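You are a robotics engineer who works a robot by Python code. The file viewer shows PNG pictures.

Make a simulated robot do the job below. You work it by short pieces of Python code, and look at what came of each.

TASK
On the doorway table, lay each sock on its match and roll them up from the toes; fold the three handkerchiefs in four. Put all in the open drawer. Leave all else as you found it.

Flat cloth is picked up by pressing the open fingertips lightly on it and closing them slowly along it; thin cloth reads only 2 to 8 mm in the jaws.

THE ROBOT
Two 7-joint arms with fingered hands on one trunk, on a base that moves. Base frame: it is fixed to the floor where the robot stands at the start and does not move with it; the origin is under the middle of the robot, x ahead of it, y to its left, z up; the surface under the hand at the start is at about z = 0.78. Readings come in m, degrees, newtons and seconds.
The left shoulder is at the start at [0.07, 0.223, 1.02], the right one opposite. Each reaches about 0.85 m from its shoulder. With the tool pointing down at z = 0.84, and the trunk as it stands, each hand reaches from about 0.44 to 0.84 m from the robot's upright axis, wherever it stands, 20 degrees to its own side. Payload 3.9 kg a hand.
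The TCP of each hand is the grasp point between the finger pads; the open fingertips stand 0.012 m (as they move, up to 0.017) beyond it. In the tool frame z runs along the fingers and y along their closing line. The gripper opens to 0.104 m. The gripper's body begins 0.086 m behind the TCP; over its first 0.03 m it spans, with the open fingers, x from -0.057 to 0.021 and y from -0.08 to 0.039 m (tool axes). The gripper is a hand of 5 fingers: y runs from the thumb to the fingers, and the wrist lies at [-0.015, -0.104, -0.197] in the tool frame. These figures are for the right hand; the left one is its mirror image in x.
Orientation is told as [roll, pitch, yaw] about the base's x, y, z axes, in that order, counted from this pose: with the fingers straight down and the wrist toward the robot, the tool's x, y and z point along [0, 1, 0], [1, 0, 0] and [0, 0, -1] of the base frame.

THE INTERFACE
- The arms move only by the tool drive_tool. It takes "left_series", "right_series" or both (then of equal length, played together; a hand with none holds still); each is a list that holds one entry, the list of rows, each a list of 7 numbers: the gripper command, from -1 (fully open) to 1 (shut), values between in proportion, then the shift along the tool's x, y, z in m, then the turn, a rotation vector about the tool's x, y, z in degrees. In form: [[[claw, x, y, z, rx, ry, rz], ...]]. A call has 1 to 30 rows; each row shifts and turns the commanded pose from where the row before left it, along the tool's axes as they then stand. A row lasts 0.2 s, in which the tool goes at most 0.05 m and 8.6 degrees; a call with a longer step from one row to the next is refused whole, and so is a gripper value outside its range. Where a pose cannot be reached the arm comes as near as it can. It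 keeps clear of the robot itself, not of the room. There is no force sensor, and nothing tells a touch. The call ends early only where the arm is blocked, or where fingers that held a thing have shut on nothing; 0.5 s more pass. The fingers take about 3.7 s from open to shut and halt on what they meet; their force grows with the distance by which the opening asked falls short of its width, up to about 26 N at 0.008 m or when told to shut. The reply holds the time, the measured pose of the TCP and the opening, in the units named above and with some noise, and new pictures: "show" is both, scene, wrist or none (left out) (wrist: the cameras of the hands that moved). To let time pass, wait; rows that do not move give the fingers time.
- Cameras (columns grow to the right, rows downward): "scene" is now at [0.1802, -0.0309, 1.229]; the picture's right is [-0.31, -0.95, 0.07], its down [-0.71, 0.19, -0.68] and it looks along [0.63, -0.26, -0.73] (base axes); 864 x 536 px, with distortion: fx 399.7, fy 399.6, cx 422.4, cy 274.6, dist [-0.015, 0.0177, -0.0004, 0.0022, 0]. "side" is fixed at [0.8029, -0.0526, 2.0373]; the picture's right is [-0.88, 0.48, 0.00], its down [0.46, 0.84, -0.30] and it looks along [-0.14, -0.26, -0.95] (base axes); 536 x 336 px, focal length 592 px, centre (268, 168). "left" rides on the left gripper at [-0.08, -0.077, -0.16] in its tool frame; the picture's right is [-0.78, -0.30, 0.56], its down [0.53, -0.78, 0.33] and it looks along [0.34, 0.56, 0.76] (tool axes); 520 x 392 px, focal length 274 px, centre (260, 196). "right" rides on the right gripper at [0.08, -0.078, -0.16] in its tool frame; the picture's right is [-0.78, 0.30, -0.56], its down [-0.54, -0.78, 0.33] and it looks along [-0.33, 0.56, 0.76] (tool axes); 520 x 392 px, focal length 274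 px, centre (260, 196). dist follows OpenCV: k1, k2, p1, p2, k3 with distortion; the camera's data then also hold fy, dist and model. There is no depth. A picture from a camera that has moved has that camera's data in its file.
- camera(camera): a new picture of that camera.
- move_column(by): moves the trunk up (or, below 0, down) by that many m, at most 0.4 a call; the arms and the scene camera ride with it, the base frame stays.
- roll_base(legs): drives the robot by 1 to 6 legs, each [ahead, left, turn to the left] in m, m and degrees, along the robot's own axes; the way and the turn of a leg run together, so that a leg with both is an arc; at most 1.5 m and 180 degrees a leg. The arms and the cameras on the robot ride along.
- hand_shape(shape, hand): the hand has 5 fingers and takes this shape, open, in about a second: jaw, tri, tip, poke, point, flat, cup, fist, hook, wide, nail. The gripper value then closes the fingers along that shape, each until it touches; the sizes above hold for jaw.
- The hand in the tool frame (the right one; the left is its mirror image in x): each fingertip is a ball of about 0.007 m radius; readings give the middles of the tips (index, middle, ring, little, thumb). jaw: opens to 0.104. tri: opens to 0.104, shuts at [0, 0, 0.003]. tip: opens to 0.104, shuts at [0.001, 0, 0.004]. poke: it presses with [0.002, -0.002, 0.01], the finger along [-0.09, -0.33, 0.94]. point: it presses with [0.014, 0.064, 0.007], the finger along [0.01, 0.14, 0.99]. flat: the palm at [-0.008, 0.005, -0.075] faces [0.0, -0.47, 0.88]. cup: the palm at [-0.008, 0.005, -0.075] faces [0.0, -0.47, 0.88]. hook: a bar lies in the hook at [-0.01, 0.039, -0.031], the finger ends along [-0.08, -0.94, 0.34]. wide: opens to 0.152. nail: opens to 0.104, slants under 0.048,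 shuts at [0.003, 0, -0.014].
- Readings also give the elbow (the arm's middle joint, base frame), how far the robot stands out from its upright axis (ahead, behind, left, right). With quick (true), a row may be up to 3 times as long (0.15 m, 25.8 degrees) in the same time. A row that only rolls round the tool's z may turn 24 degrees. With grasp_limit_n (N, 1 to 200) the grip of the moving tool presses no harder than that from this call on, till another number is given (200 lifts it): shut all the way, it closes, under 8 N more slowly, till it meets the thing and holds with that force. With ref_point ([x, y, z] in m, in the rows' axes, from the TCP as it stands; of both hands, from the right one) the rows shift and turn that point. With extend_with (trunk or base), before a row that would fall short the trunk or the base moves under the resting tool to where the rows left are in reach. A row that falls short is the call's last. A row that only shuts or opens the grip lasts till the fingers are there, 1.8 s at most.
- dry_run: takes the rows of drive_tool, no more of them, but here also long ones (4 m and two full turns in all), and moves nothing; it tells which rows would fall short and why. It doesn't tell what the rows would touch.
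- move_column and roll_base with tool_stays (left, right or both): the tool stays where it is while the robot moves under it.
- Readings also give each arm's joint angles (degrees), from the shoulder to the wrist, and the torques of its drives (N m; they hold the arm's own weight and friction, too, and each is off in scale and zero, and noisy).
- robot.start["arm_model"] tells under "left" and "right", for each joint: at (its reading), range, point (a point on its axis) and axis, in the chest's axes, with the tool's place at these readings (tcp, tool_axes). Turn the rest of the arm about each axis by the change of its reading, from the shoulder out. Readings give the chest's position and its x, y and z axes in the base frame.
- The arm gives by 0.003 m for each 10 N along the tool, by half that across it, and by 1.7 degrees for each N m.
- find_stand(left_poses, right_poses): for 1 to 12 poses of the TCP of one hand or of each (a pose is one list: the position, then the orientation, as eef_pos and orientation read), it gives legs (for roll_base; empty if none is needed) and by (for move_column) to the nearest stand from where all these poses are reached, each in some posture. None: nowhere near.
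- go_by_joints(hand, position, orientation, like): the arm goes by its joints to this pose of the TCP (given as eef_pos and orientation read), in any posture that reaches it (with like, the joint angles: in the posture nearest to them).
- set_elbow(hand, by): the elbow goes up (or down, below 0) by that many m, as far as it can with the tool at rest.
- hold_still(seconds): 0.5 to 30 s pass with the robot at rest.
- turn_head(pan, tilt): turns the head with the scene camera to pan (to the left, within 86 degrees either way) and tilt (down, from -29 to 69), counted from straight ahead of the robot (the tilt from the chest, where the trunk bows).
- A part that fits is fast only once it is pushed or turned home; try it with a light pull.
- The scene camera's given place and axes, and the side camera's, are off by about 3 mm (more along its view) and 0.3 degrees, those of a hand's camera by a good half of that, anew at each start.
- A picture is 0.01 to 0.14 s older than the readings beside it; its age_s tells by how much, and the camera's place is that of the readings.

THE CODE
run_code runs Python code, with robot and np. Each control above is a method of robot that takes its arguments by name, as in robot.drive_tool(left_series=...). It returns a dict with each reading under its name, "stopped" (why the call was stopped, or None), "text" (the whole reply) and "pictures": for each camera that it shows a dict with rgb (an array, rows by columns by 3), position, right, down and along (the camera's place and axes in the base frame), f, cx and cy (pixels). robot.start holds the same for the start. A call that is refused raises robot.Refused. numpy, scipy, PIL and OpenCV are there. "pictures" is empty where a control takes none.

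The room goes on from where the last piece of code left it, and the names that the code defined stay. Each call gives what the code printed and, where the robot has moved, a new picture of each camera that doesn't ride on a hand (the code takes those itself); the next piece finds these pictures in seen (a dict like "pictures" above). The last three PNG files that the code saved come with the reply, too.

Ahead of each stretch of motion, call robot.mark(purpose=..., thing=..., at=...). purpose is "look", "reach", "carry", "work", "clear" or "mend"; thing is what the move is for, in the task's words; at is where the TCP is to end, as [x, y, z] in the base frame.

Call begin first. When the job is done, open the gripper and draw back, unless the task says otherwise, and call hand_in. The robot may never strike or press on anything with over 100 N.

Request:
begin()

```text
The code runs in /workdir/runs/start0.
time: 0.0
left_eef_pos: [0.5401, -0.0864, 0.9165]
left_orientation: [0.0, 0.0, 0.0]
left_width: 0.1036
left_shape: jaw
left_fingertips: [[-0.0062, 0.0581, 0.0031], [0.011, 0.0584, 0.0037], [0.028, 0.0602, -0.0006], [0.0436, 0.0569, -0.0198], [-0.0001, -0.0589, 0.0016]]
left_joint angles: [106.2, 3.6, -77.8, 89.1, 56.7, -97.8, 79.7]
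left_joint torques: [17.4, 0.2, 7.94, 1.07, -0.87, 0.23, -0.03]
left_elbow: [0.397, 0.224, 1.048]
right_eef_pos: [0.308, -0.4527, 1.0066]
right_orientation: [0.1, 0.0, 0.0]
right_width: 0.1036
right_shape: jaw
right_fingertips: [[0.0061, 0.0581, 0.0029], [-0.0103, 0.0588, 0.0041], [-0.0281, 0.0588, -0.0004], [-0.0433, 0.0566, -0.0196], [-0.0006, -0.0583, 0.002]]
right_joint angles: [64.9, 134.8, -36.1, 123.7, 123.0, -58.2, 3.3]
right_joint torques: [-1.03, 6.13, 6.12, -4.15, 0.05, 0.76, 0.1]
right_elbow: [-0.098, -0.464, 1.167]
trunk travel left (down, up): [-0.148, 0.243]
robot x, y, heading: [0.0021, 0.0013, -0.1]
stands out: [0.62, 0.43, 0.28, 0.54]
chest position: [0.0314, -0.0022, 1.0276]
chest axes: [[0.9778, 0.0005, -0.2096], [0.0, 1.0, 0.0021], [0.2096, -0.0021, 0.9778]]
head pan, tilt: [-18.8, 35.4]
at 0 s; pictures: scene, side
```

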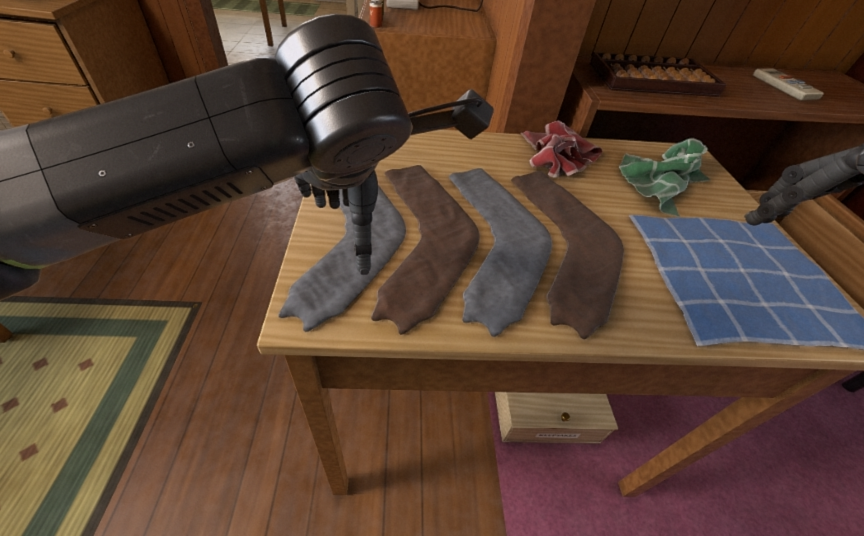

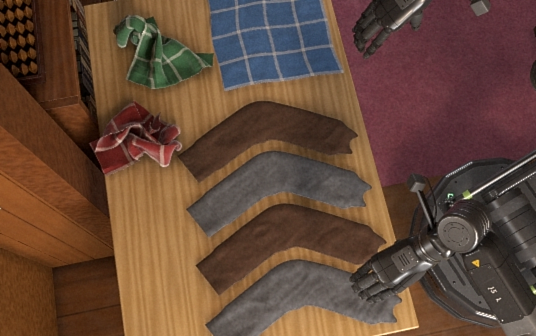

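```python
import numpy as np, cv2, json
from PIL import Image
print(robot.start.keys())
for k,p in robot.start['pictures'].items():
    print(k,{a:b for a,b in p.items() if a!='rgb'})
print(robot.start['text'])
print(robot.start['arm_model'])
def save(p,name,scale=1,crop=None):
    im=p['rgb'] if isinstance(p,dict) else p
    im=np.asarray(im)
    if crop: im=im[crop[1]:crop[3],crop[0]:crop[2]]
    if scale!=1: im=cv2.resize(im,None,fx=scale,fy=scale,interpolation=cv2.INTER_CUBIC)
    Image.fromarray(im).save(name)
save(robot.start['pictures']['scene'],'a.png',2)
save(robot.start['pictures']['side'],'b.png',3)
```

```text
dict_keys(['stopped', 'text', 'time', 'left_eef_pos', 'left_orientation', 'left_width', 'left_shape', 'left_fingertips', 'left_joint angles', 'left_joint torques', 'left_elbow', 'right_eef_pos', 'right_orientation', 'right_width', 'right_shape', 'right_fingertips', 'right_joint angles', 'right_joint torques', 'right_elbow', 'trunk travel left (down, up)', 'robot x, y, heading', 'stands out', 'chest position', 'chest axes', 'head pan, tilt', 'pictures', 'arm_model'])
scene {'position': array([ 0.1802, -0.0309,  1.229 ]), 'right': array([-0.3145, -0.947 ,  0.0654]), 'down': array([-0.7072,  0.1878, -0.6816]), 'along': array([ 0.6332, -0.2606, -0.7288]), 'f': 399.7, 'cx': 422.4, 'cy': 274.6, 'fy': 399.6, 'dist': array([-0.015 ,  0.0177, -0.0004,  0.0022,  0.    ]), 'model': 'radial', 'age_s': 0.022}
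right {'position': array([ 0.231 , -0.3728,  1.1675]), 'right': array([ 0.2948, -0.777 ,  0.5562]), 'down': array([-0.7775, -0.5335, -0.333 ]), 'along': array([ 0.5555, -0.3343, -0.7613]), 'f': 273.7, 'cx': 260.0, 'cy': 196.0, 'age_s': 0.024}
left {'position': array([ 0.4623, -0.167 ,  1.0775]), 'right': array([-0.2971, -0.7754, -0.5572]), 'down': array([-0.7763,  0.5359, -0.3318]), 'along': array([ 0.5559,  0.334 , -0.7612]), 'f': 273.7, 'cx': 260.0, 'cy': 196.0, 'age_s': 0.019}
side {'position': array([ 0.8029, -0.0526,  2.0373]), 'right': array([-0.8758,  0.4826,  0.    ]), 'down': array([ 0.4603,  0.8355, -0.3001]), 'along': array([-0.1448, -0.2629, -0.9539]), 'f': 592.0, 'cx': 268.0, 'cy': 168.0, 'age_s': 0.085}
time: 0.0
left_eef_pos: [0.5401, -0.0864, 0.9165]
left_orientation: [0.0, 0.0, 0.0]
left_width: 0.1036
left_shape: jaw
left_fingertips: [[-0.0062, 0.0581, 0.0031], [0.011, 0.0584, 0.0037], [0.028, 0.0602, -0.0006], [0.0436, 0.0569, -0.0198], [-0.0001, -0.0589, 0.0016]]
left_joint angles: [106.2, 3.6, -77.8, 89.1, 56.7, -97.8, 79.7]
left_joint torques: [17.4, 0.2, 7.94, 1.07, -0.87, 0.23, -0.03]
left_elbow: [0.397, 0.224, 1.048]
right_eef_pos: [0.308, -0.4527, 1.0066]
right_orientation: [0.1, 0.0, 0.0]
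right_width: 0.1036
right_shape: jaw
right_fingertips: [[0.0061, 0.0581, 0.0029], [-0.0103, 0.0588, 0.0041], [-0.0281, 0.0588, -0.0004], [-0.0433, 0.0566, -0.0196], [-0.0006, -0.0583, 0.002]]
right_joint angles: [64.9, 134.8, -36.1, 123.7, 123.0, -58.2, 3.3]
right_joint torques: [-1.03, 6.13, 6.12, -4.15, 0.05, 0.76, 0.1]
right_elbow: [-0.098, -0.464, 1.167]
trunk travel left (down, up): [-0.148, 0.243]
robot x, y, heading: [0.0021, 0.0013, -0.1]
stands out: [0.62, 0.43, 0.28, 0.54]
chest position: [0.0314, -0.0022, 1.0276]
chest axes: [[0.9778, 0.0005, -0.2096], [0.0, 1.0, 0.0021], [0.2096, -0.0021, 0.9778]]
head pan, tilt: [-18.8, 35.4]
{'left': {'at': [106.23, 3.55, -77.77, 89.11, 56.75, -97.82, 79.68], 'range': [[-66.0, 170.0], [-23.0, 147.0], [-147.0, 147.0], [2.0, 144.0], [-164.0, 164.0], [-115.0, 115.0], [-172.0, 172.0]], 'point': [[0.0391, 0.1557, 0.0001], [0.0391, 0.2252, 0.0], [0.1333, 0.2313, 0.0275], [0.3529, 0.2261, 0.0961], [0.3734, 0.1334, 0.1235], [0.3761, -0.0668, 0.1701], [0.4177, -0.067, 0.1341]], 'axis': [[-0.0005, -1.0, 0.0021], [-0.2803, 0.0021, 0.9599], [-0.9581, -0.0622, -0.2796], [0.2865, -0.2136, -0.934], [-0.0133, 0.9739, -0.2267], [-0.644, -0.1818, -0.7431], [-0.756, 0.0025, 0.6546]], 'slides': [False, False, False, False, False, False, False], 'tcp': [0.5196, -0.0825, -0.0007], 'tool_axes': [[0.0001, 1.0, -0.0037], [0.9777, 0.0007, 0.2098], [0.2098, -0.0036, -0.9777]]}, 'right': {'at': [64.94, 134.8, -36.08, 123.74, 122.96, -58.18, 3.27], 'range': [[-66.0, 170.0], [-23.0, 147.0], [-147.0, 147.0], [2.0, 144.0], [-164.0, 164.0], [-115.0, 115.0], [-172.0, 172.0]], 'point': [[0.0389, -0.1513, 0.0008], [0.0389, -0.2209, 0.0009], [-0.0239, -0.2905, 0.0304], [-0.156, -0.4613, 0.1101], [-0.0663, -0.4729, 0.15], [0.1298, -0.4628, 0.211], [0.1714, -0.4629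, 0.175]], 'axis': [[-0.0005, -1.0, 0.0021], [-0.4228, -0.0017, -0.9062], [-0.6389, -0.7087, 0.2994], [-0.2705, 0.5712, 0.775], [0.9538, 0.0493, 0.2965], [0.0371, -0.9982, 0.0466], [0.7563, -0.0024, -0.6542]], 'slides': [False, False, False, False, False, False, False], 'tcp': [0.2734, -0.4484, 0.0401], 'tool_axes': [[0.0003, 1.0, -0.0034], [0.9776, 0.0005, 0.2103], [0.2103, -0.0034, -0.9776]]}}
at 0 s; pictures: a.png, b.png
```

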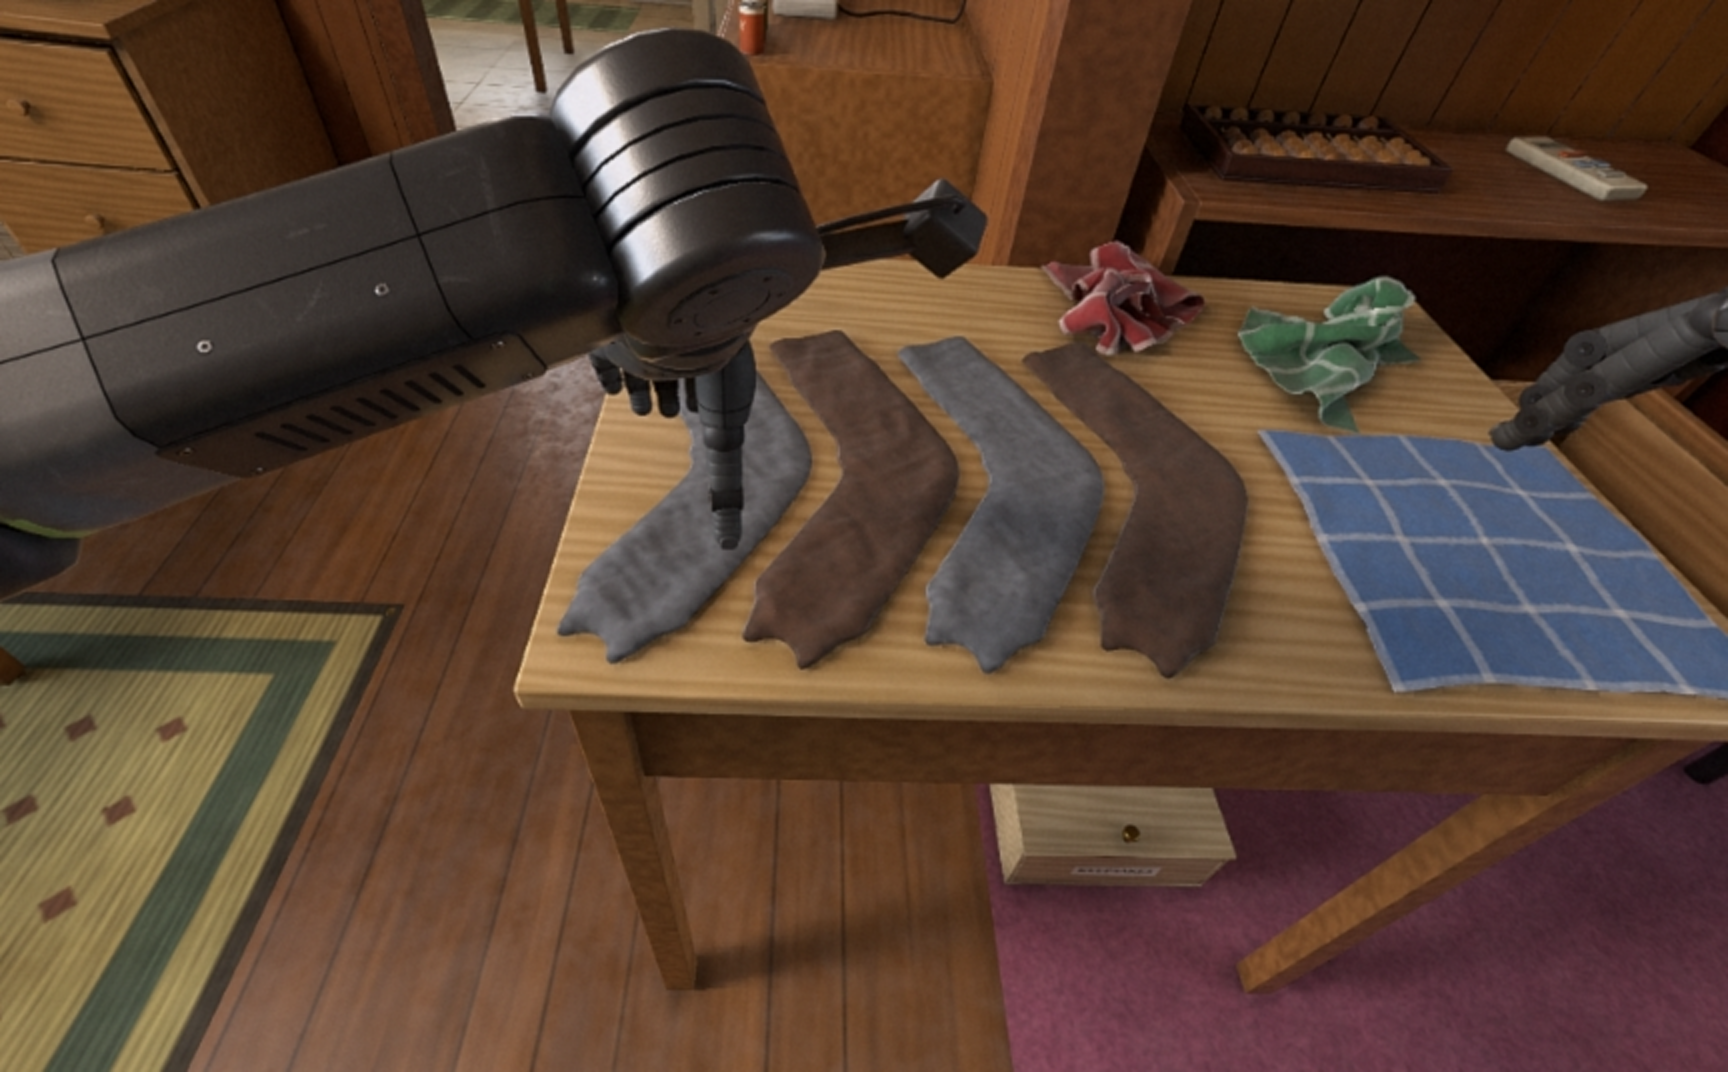

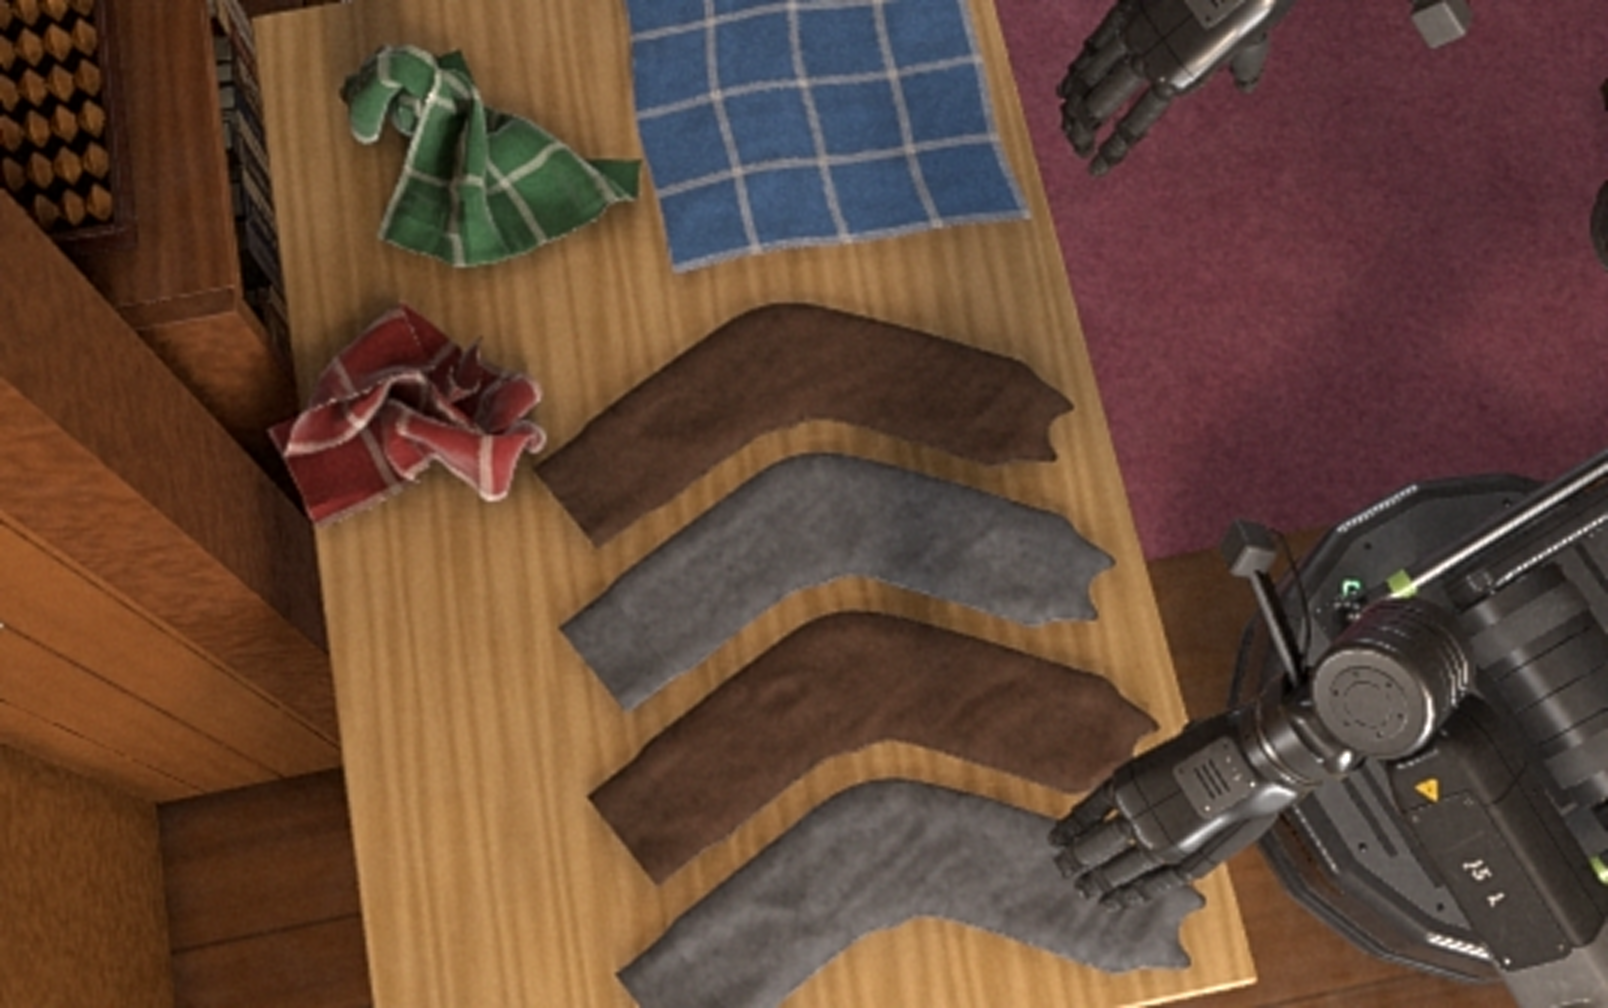

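```python
from scipy.spatial.transform import Rotation as Rot, Slerp
def ray(p,u,v):
    f=p['f']; fy=p.get('fy',f)
    if 'dist' in p and p['dist'] is not None:
        K=np.array([[f,0,p['cx']],[0,fy,p['cy']],[0,0,1]])
        x,y=cv2.undistortPoints(np.array([[[u,v]]],float),K,np.array(p['dist'],float))[0,0]
    else: x,y=(u-p['cx'])/f,(v-p['cy'])/fy
    d=np.array(p['along'])+x*np.array(p['right'])+y*np.array(p['down'])
    return np.array(p['position'],float),d/np.linalg.norm(d)
def px(p,u,v,z=0.78):
    o,d=ray(p,u,v); return o+d*(z-o[2])/d[2]
def proj(p,P):
    P=np.asarray(P,float); d=P-np.array(p['position'])
    Z=d@np.array(p['along']); x=d@np.array(p['right'])/Z; y=d@np.array(p['down'])/Z
    if 'dist' in p and p['dist'] is not None:
        k1,k2,p1,p2,k3=p['dist']; r2=x*x+y*y; s=1+k1*r2+k2*r2**2+k3*r2**3
        x,y=x*s+2*p1*x*y+p2*(r2+2*x*x), y*s+p1*(r2+2*y*y)+2*p2*x*y
    u=p['f']*x+p['cx']; v=p.get('fy',p['f'])*y+p['cy']
    bad=Z<=0.01
    u=np.where(bad,-1e4,u); v=np.where(bad,-1e4,v)
    return np.stack([u,v],-1)
def tri(obs):
    A=np.zeros((3,3));b=np.zeros(3);rs=[]
    for p,u,v in obs:
        o,d=ray(p,u,v);M=np.eye(3)-np.outer(d,d);A+=M;b+=M@o;rs.append((o,M))
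    X=np.linalg.solve(A,b)
    return X,[float(np.linalg.norm(M@(X-o))) for o,M in rs]
S0=robot.start['pictures']
# triangulate the table
for a,b in [((1398/2,690/2),(1029/3,216/3)),((1262/2,431/2),(675/3,271/3)),((1168/2,676/2),(1073/3,406/3)),((990/2,672/2),(1115/3,561/3)),((518/2,690/2),(1255/3,982/3)),((900/2,350/2),(626/3,710/3))]:
    print(tri([(S0['scene'],*a),(S0['side'],*b)]))
save(S0['left'],'l.png',2);save(S0['right'],'r.png',2)
robot.mark(purpose='look',thing='open drawer',at=[0.308,-0.4527,1.0066])
r=robot.turn_head(pan=-52,tilt=35)
H1=r['pictures']['scene']
save(H1,'a.png',2)
```

```text
(array([ 0.34321551, -0.52180082,  0.78033594]), [0.0011464040372634557, 0.001146404037263655])
(array([ 0.60813929, -0.61170202,  0.78632101]), [0.001766672770480831, 0.0017666727704806898])
(array([ 0.39726858, -0.36866899,  0.78232483]), [0.0002508635523269719, 0.0002508635523271181])
(array([ 0.43395126, -0.24997325,  0.78294024]), [4.954557690309358e-05, 4.9545576903116635e-05])
(array([0.50701656, 0.05111177, 0.77962964]), [0.0009753851515739341, 0.0009753851515739529])
(array([ 0.79816921, -0.32265174,  0.79418287]), [0.0005490338833969495, 0.0005490338833969143])
at 1 s; pictures: scene, side, l.png, r.png, a.png
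```

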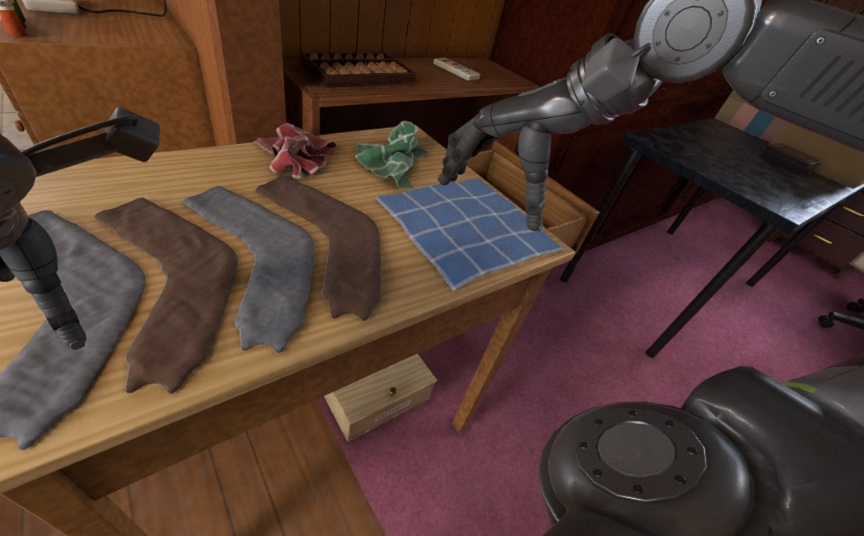

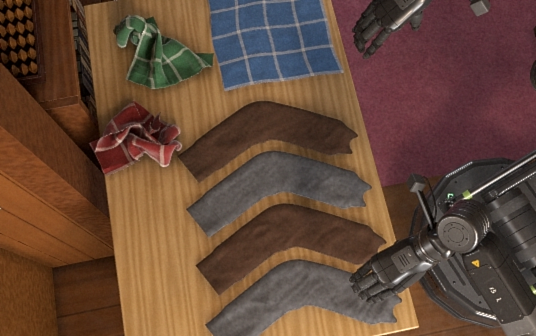

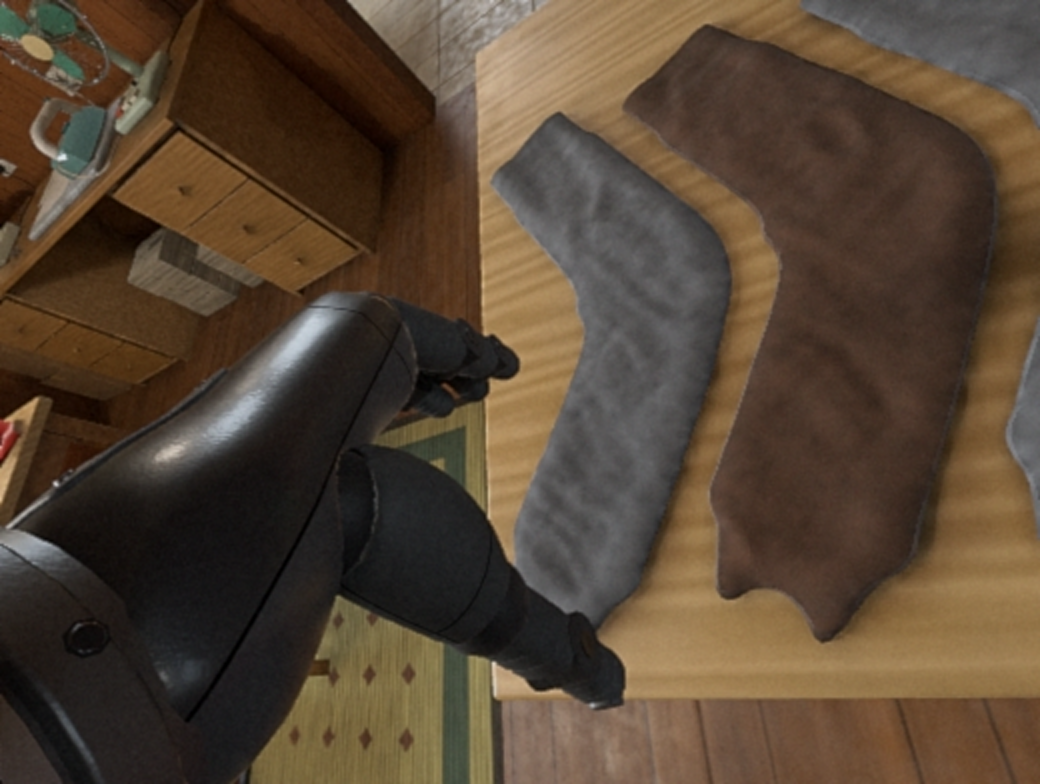

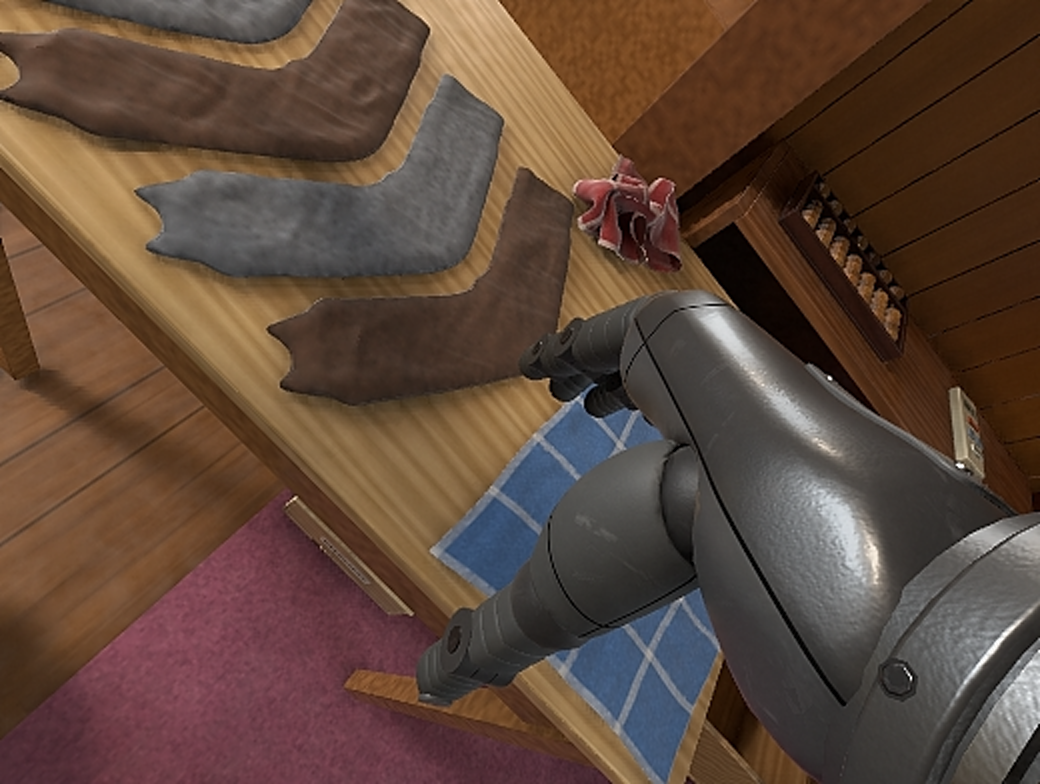

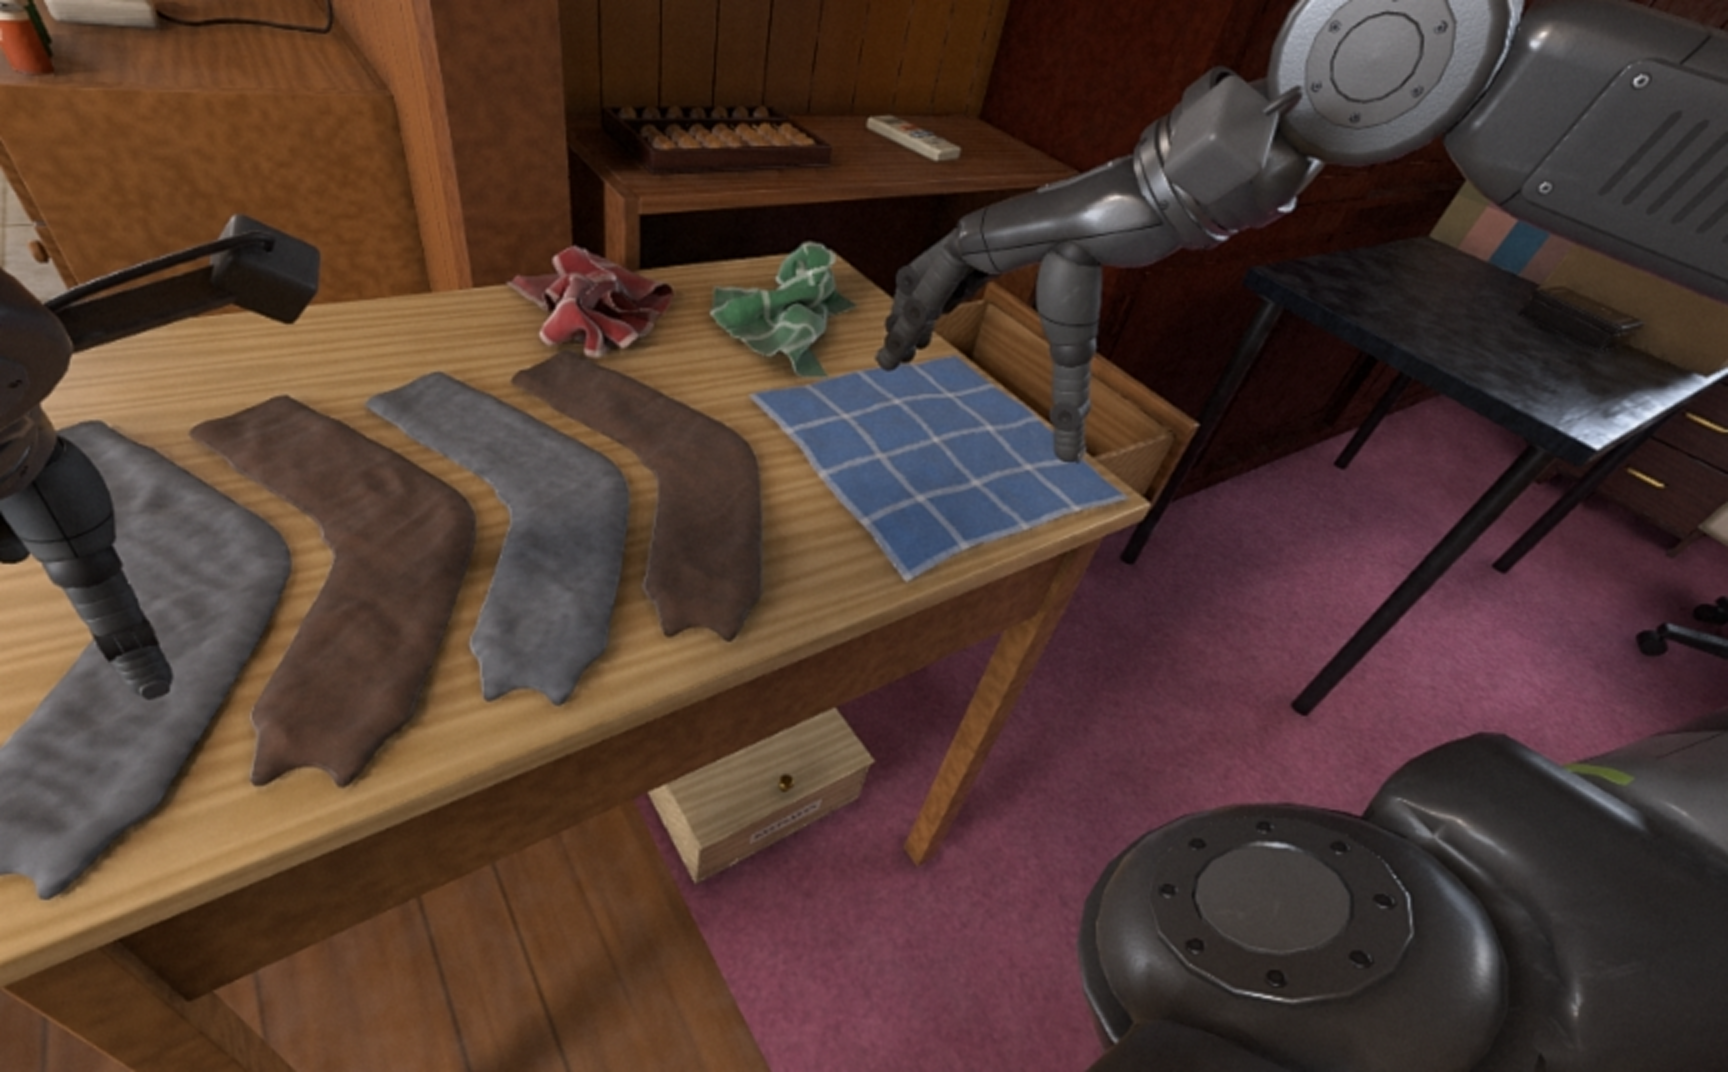

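```python
c_nl=px(S0['scene'],517/2,690/2); c_nr=px(H1,1149/2,503/2); c_fr=px(H1,836/2,254/2)
print(c_nl,c_nr,c_fr, px(S0['side'],1255/3,982/3), px(S0['side'],253/3,18/3), px(S0['left'],477/2,52/2), px(S0['left'],495/2,695/2))
e=c_nr-c_nl; print(np.degrees(np.arctan2(e[1],e[0])),np.linalg.norm(e)); e2=c_fr-c_nr; print(np.degrees(np.arctan2(e2[1],e2[0])),np.linalg.norm(e2))
```

```text
[0.50689008 0.05263246 0.78      ] [ 0.23977152 -0.80325465  0.78      ] [ 0.80106544 -0.98640364  0.78      ] [0.50723111 0.05010868 0.78      ] [ 0.80427661 -0.97743971  0.78      ] [ 1.0798306  -0.13089752  0.78      ] [0.50752517 0.04851711 0.78      ]
-107.33291098543238 0.8966019607629876
-18.071392758523395 0.5904188502980346
at 1 s; pictures: none, as the robot has not moved
```

```python
TH=-17.5; ZT=0.78
ea=np.array([np.cos(np.radians(TH)),np.sin(np.radians(TH)),0]); eb=np.array([-ea[1],ea[0],0]); O=np.array([0.5072,0.050,0])
def W(a,b,h=0): return O+a*ea+b*eb+np.array([0,0,ZT+h])
def T(P):
    P=np.asarray(P,float); d=P-O; return np.array([d@ea,d@eb,P[2]-ZT])
def tp(p,u,v,h=0): return np.round(T(px(p,u,v,ZT+h)),4)
def ortho(p,name=None,ar=(-0.05,0.65),br=(-1.15,0.05),h=0.003,s=1400,grid=0.05,marks=()):
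    A=np.arange(ar[1],ar[0],-1/s); B=np.arange(br[1],br[0],-1/s)
    AA,BB=np.meshgrid(A,B,indexing='ij')
    P=O+AA[...,None]*ea+BB[...,None]*eb+np.array([0,0,ZT+h])
    uv=proj(p,P).astype(np.float32)
    im=cv2.remap(np.asarray(p['rgb']),uv[...,0],uv[...,1],cv2.INTER_CUBIC)
    if grid:
        ov=im.copy()
        for a in np.arange(np.ceil(ar[0]/grid),np.floor(ar[1]/grid)+1)*grid:
            y=int(round((ar[1]-a)*s)); cv2.line(ov,(0,y),(im.shape[1],y),(255,255,255),1)
        for b in np.arange(np.ceil(br[0]/grid),np.floor(br[1]/grid)+1)*grid:
            x=int(round((br[1]-b)*s)); cv2.line(ov,(x,0),(x,im.shape[0]),(255,255,255),1)
        im=cv2.addWeighted(ov,0.25,im,0.75,0)
        for a in np.arange(np.ceil(ar[0]/grid),np.floor(ar[1]/grid)+1)*grid:
            y=int(round((ar[1]-a)*s)); cv2.putText(im,'%.2f'%a,(2,y-2),0,0.45,(0,255,255),1,cv2.LINE_AA)
        for b in np.arange(np.ceil(br[0]/grid),np.floor(br[1]/grid)+1)*grid:
            x=int(round((br[1]-b)*s)); cv2.putText(im,'%.2f'%b,(x+2,14),0,0.45,(0,255,255),1,cv2.LINE_AA)
    for m in marks:
        cv2.circle(im,(int(round((br[1]-m[1])*s)),int(round((ar[1]-m[0])*s))),4,(255,0,255),1,cv2.LINE_AA)
    if name: Image.fromarray(im).save(name)
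    return im
ortho(S0['side'],'a.png'); ortho(H1,'b.png'); ortho(S0['scene'],'c.png')
print(T([0,0,0]))
```

```text
[-0.46868995 -0.20020383 -0.78      ]
at 1 s; pictures: a.png, b.png, c.png
```

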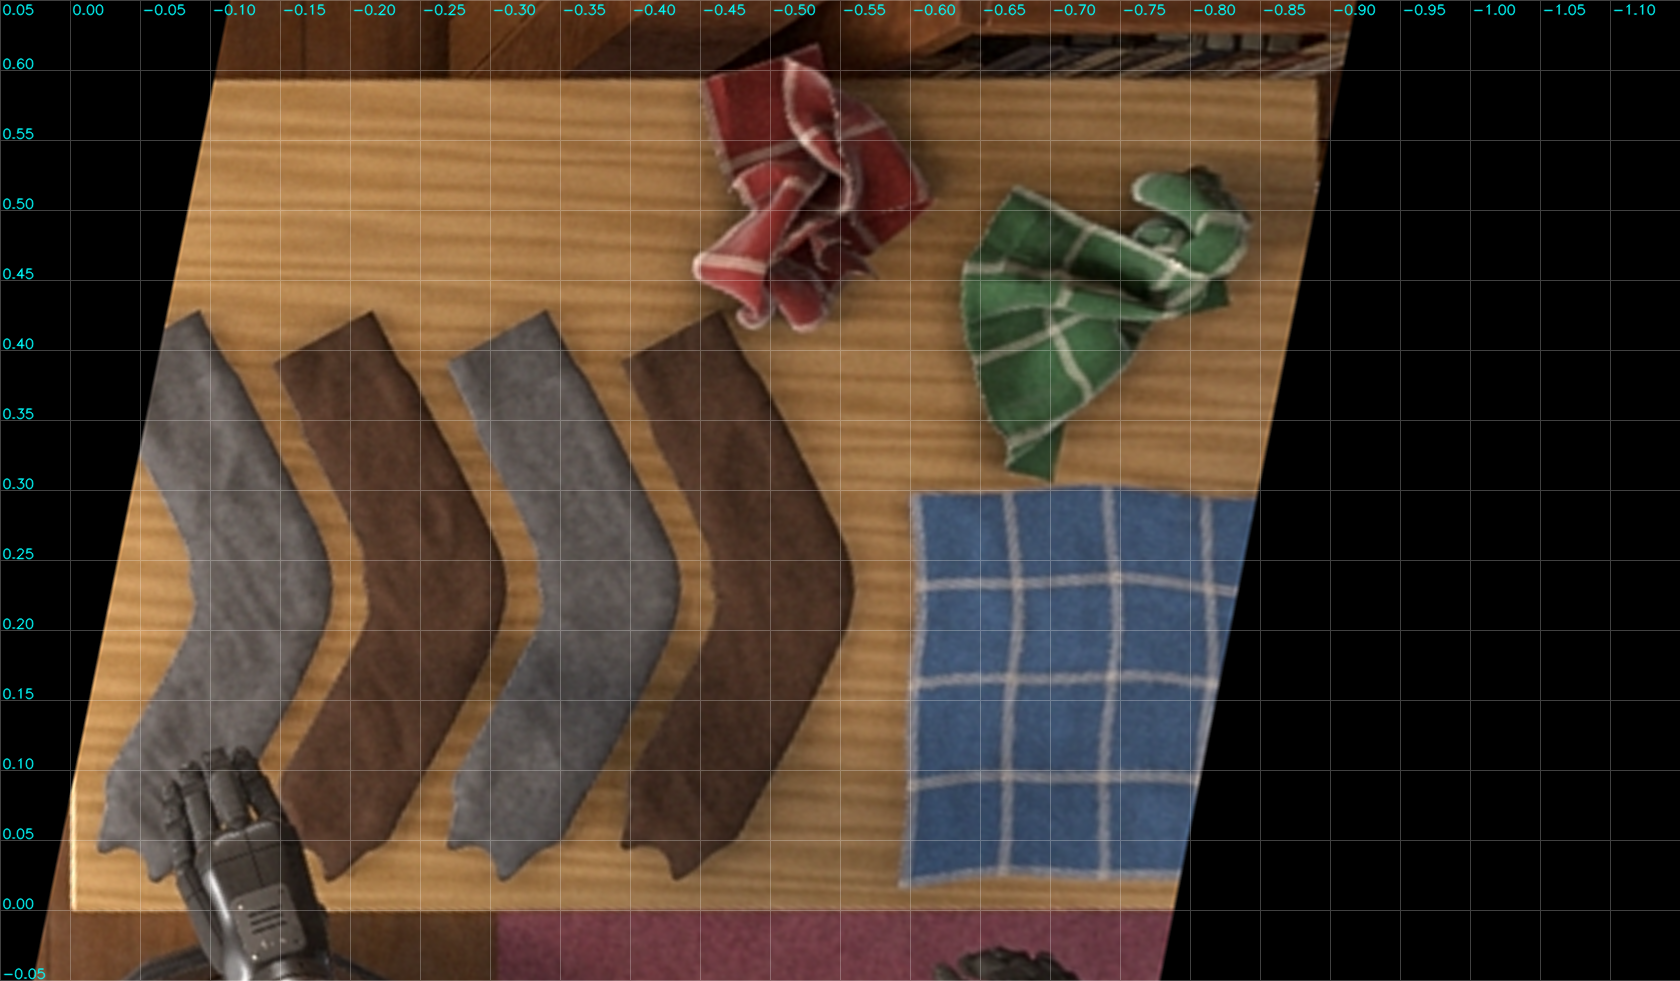

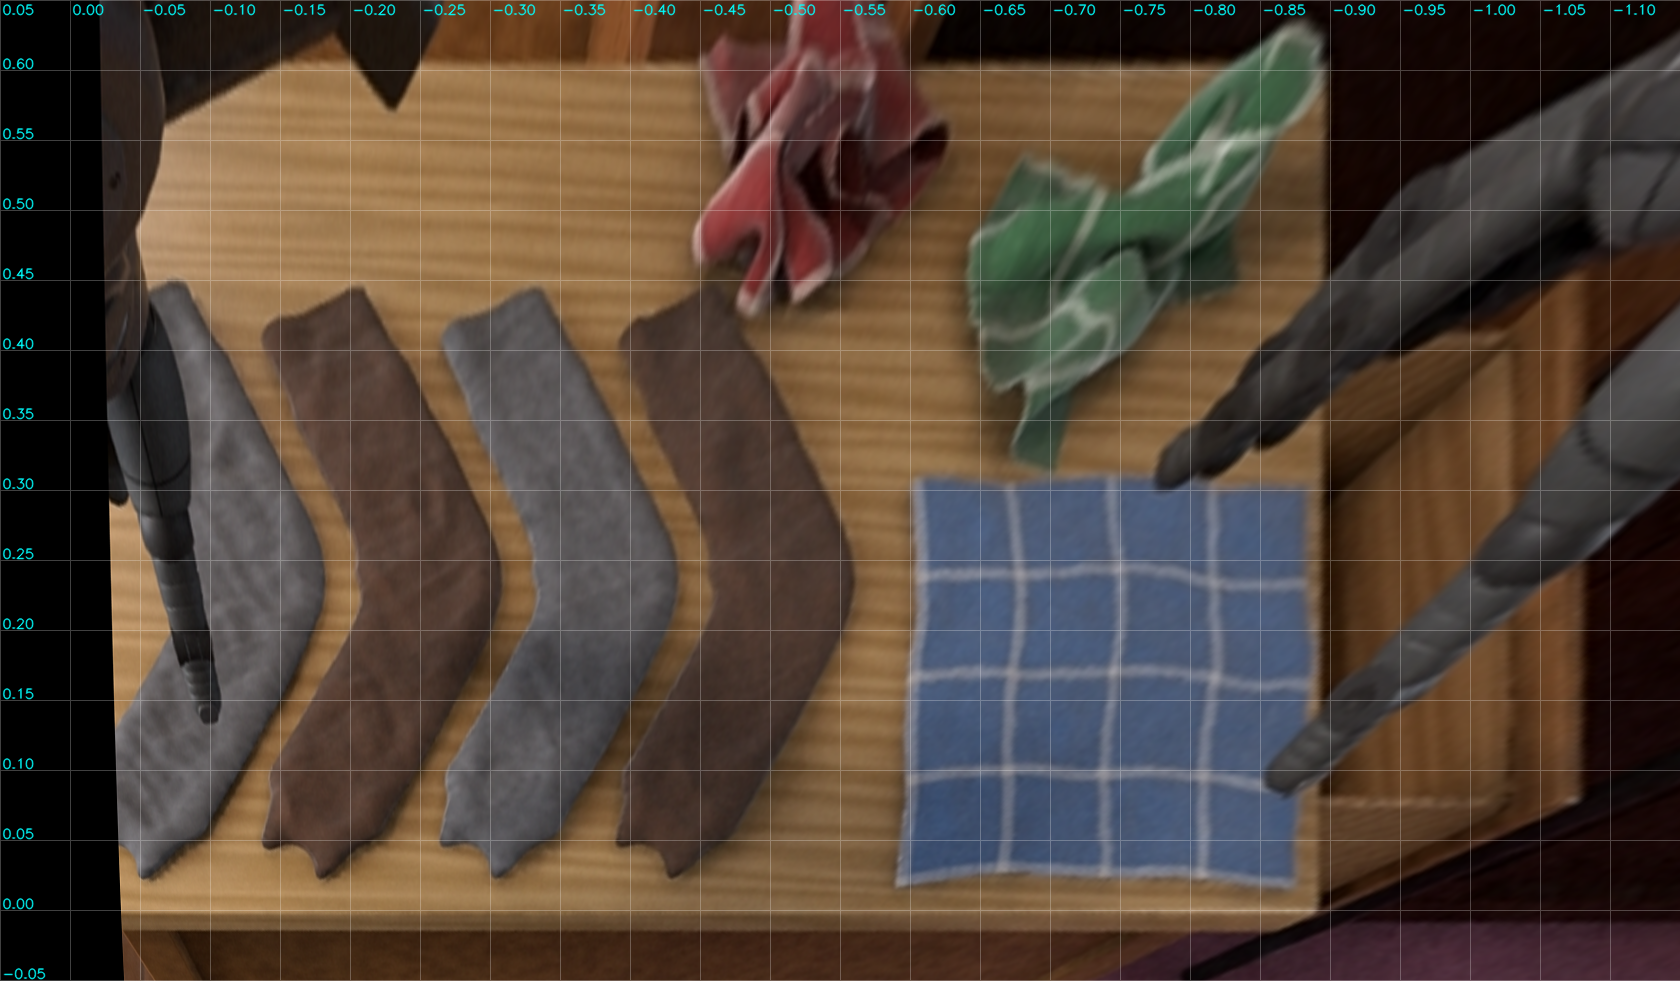

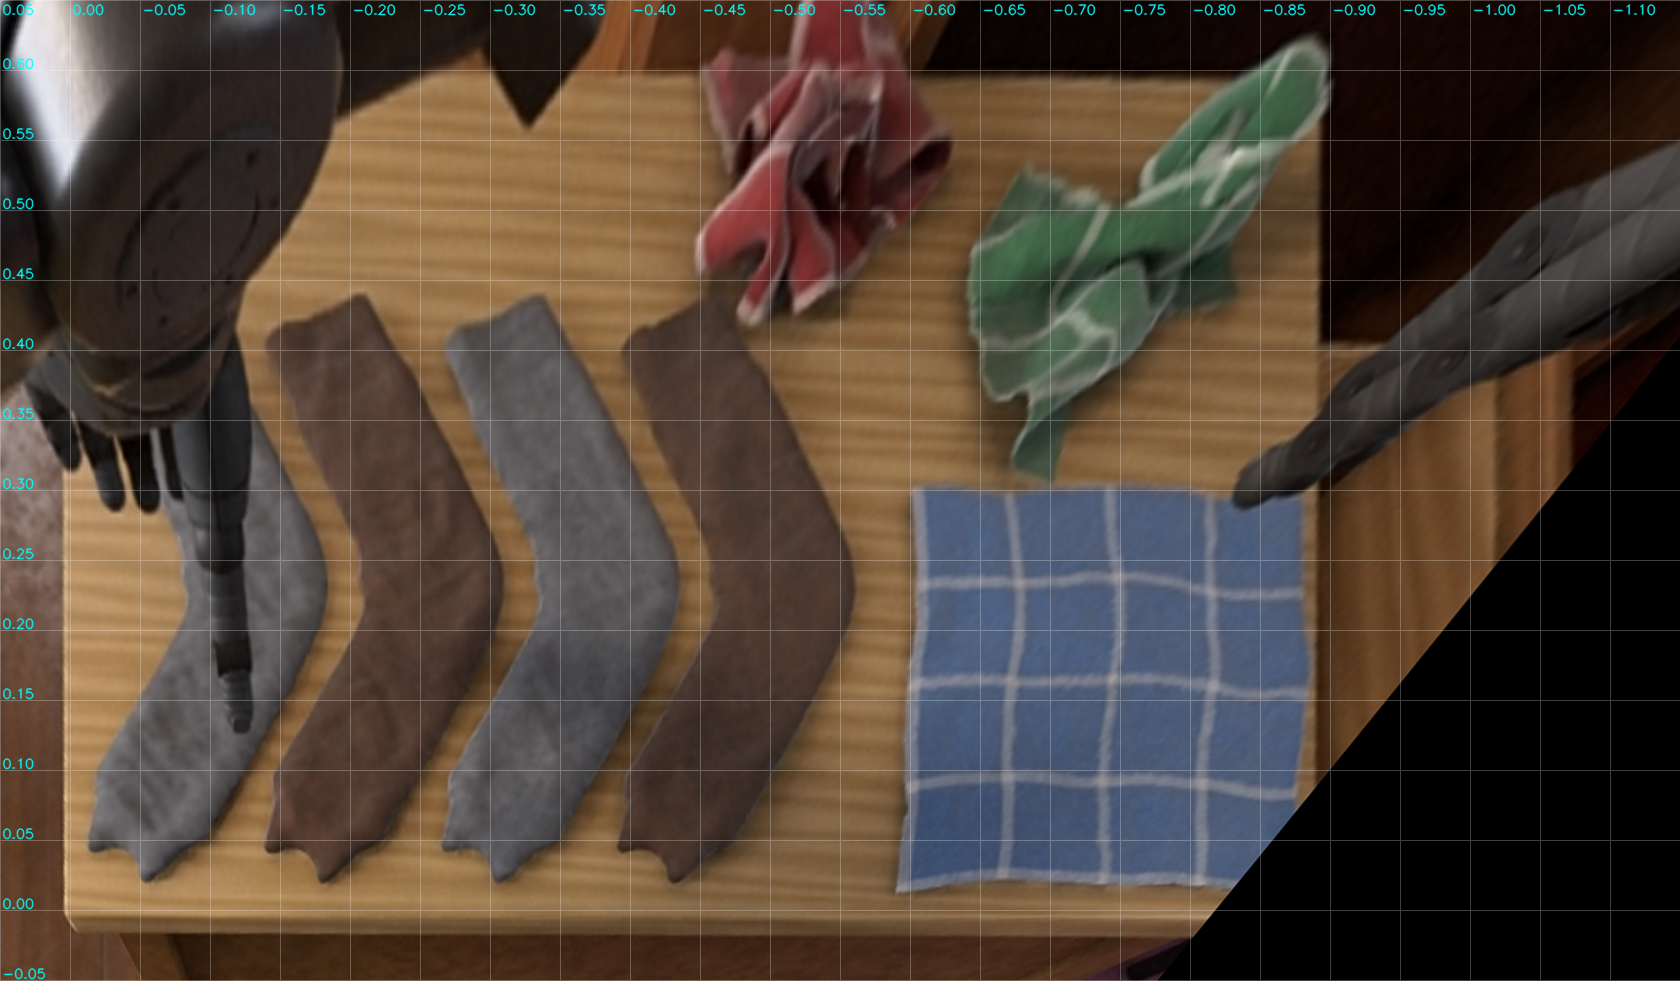

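```python
import time
R0=np.array([[0,1,0],[1,0,0],[0,0,-1.]]).T
def Rrpy(rpy): return Rot.from_euler('xyz',rpy,degrees=True).as_matrix()@R0
def rpy(R): return Rot.from_matrix(R@R0.T).as_euler('xyz',degrees=True)
def Rt(yaw=0,pitch=0,roll=0): return Rrpy([roll,pitch,yaw+TH])   # yaw in the table frame
AM=robot.start['arm_model']
def fk(h,q):
    m=AM[h]; R=np.eye(3); t=np.zeros(3); pts=[]; axs=[]
    for i in range(7):
        ax=np.array(m['axis'][i]); p=np.array(m['point'][i])
        pts.append(R@p+t); axs.append(R@ax)
        Ri=Rot.from_rotvec(ax/np.linalg.norm(ax)*np.radians(q[i]-m['at'][i])).as_matrix()
        t=t+R@(p-Ri@p); R=R@Ri
    return R@np.array(m['tcp'])+t, R@np.array(m['tool_axes']).T, np.array(pts), np.array(axs)
def ik(h,P,R,chest,q0,it=60):
    cp,cR=chest; P=cR.T@(P-cp); R=cR.T@R; q=np.array(q0,float); rg=np.array(AM[h]['range'])
    lo,hi=rg[:,0]+3,rg[:,1]-3
    for k in range(it):
        p,Rr,pts,axs=fk(h,q)
        e=np.r_[P-p,0.25*Rot.from_matrix(R@Rr.T).as_rotvec()]
        if np.linalg.norm(e)<3e-4: break
        J=np.vstack([np.cross(axs,p-pts).T,0.25*axs.T]); w=np.ones(7)
        for rep in range(3):
            Jw=J*w; dq=np.degrees(Jw.T@np.linalg.solve(Jw@Jw.T+1e-4*np.eye(6),e))
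            bad=((q<=lo+1e-6)&(dq<0))|((q>=hi-1e-6)&(dq>0))
            if not bad.any(): break
            w[bad]=0
        dq*=min(1,15/max(1e-9,np.abs(dq).max())); q=np.clip(q+dq,lo,hi)
    return q,np.linalg.norm(e),cp+cR@pts[3]
last=r
def chest(): return np.array(last['chest position']),np.array(last['chest axes']).T
for h in ('left','right'):
    p,R,_,_=fk(h,last[h+'_joint angles']); c=chest(); print(c[0]+c[1]@p,rpy(c[1]@R),last[h+'_eef_pos'])
def PL(a,b,h,yaw=0,pitch=0,roll=0): return list(W(a,b,h))+list(rpy(Rt(yaw,pitch,roll)))
Lp=[PL(0.085,-0.33+d,hh,-28) for d in (-0.125,0,0.25) for hh in (0.015,0.15)]
Rp=[PL(0.365,-0.335+d,hh,27) for d in (-0.125,0,0.25) for hh in (0.015,0.15)]
print(robot.find_stand(left_poses=Lp,right_poses=Rp))
print(robot.find_stand(left_poses=Lp[2:],right_poses=Rp[2:]))
```

```text
[ 0.53940996 -0.08399956  0.91733342] [-0.0277605   0.06659742  0.01609878] [0.5403, -0.0861, 0.9164]
[ 0.30723011 -0.44975094  1.00774237] [0.05290568 0.06852326 0.12685359] [0.3082, -0.4525, 1.0063]
{'stopped': None, 'text': 'legs: [[0.15, -0.3, 0.0], [0.0, 0.0, 30.0]]\nby: 0.0', 'legs': [[0.15, -0.3, 0.0], [0.0, 0.0, 30.0]], 'by': 0.0, 'pictures': {}}
{'stopped': None, 'text': 'legs: [[0.15, 0.0, 0.0]]\nby: 0.0', 'legs': [[0.15, 0.0, 0.0]], 'by': 0.0, 'pictures': {}}
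at 1 s; pictures: scene, side
```

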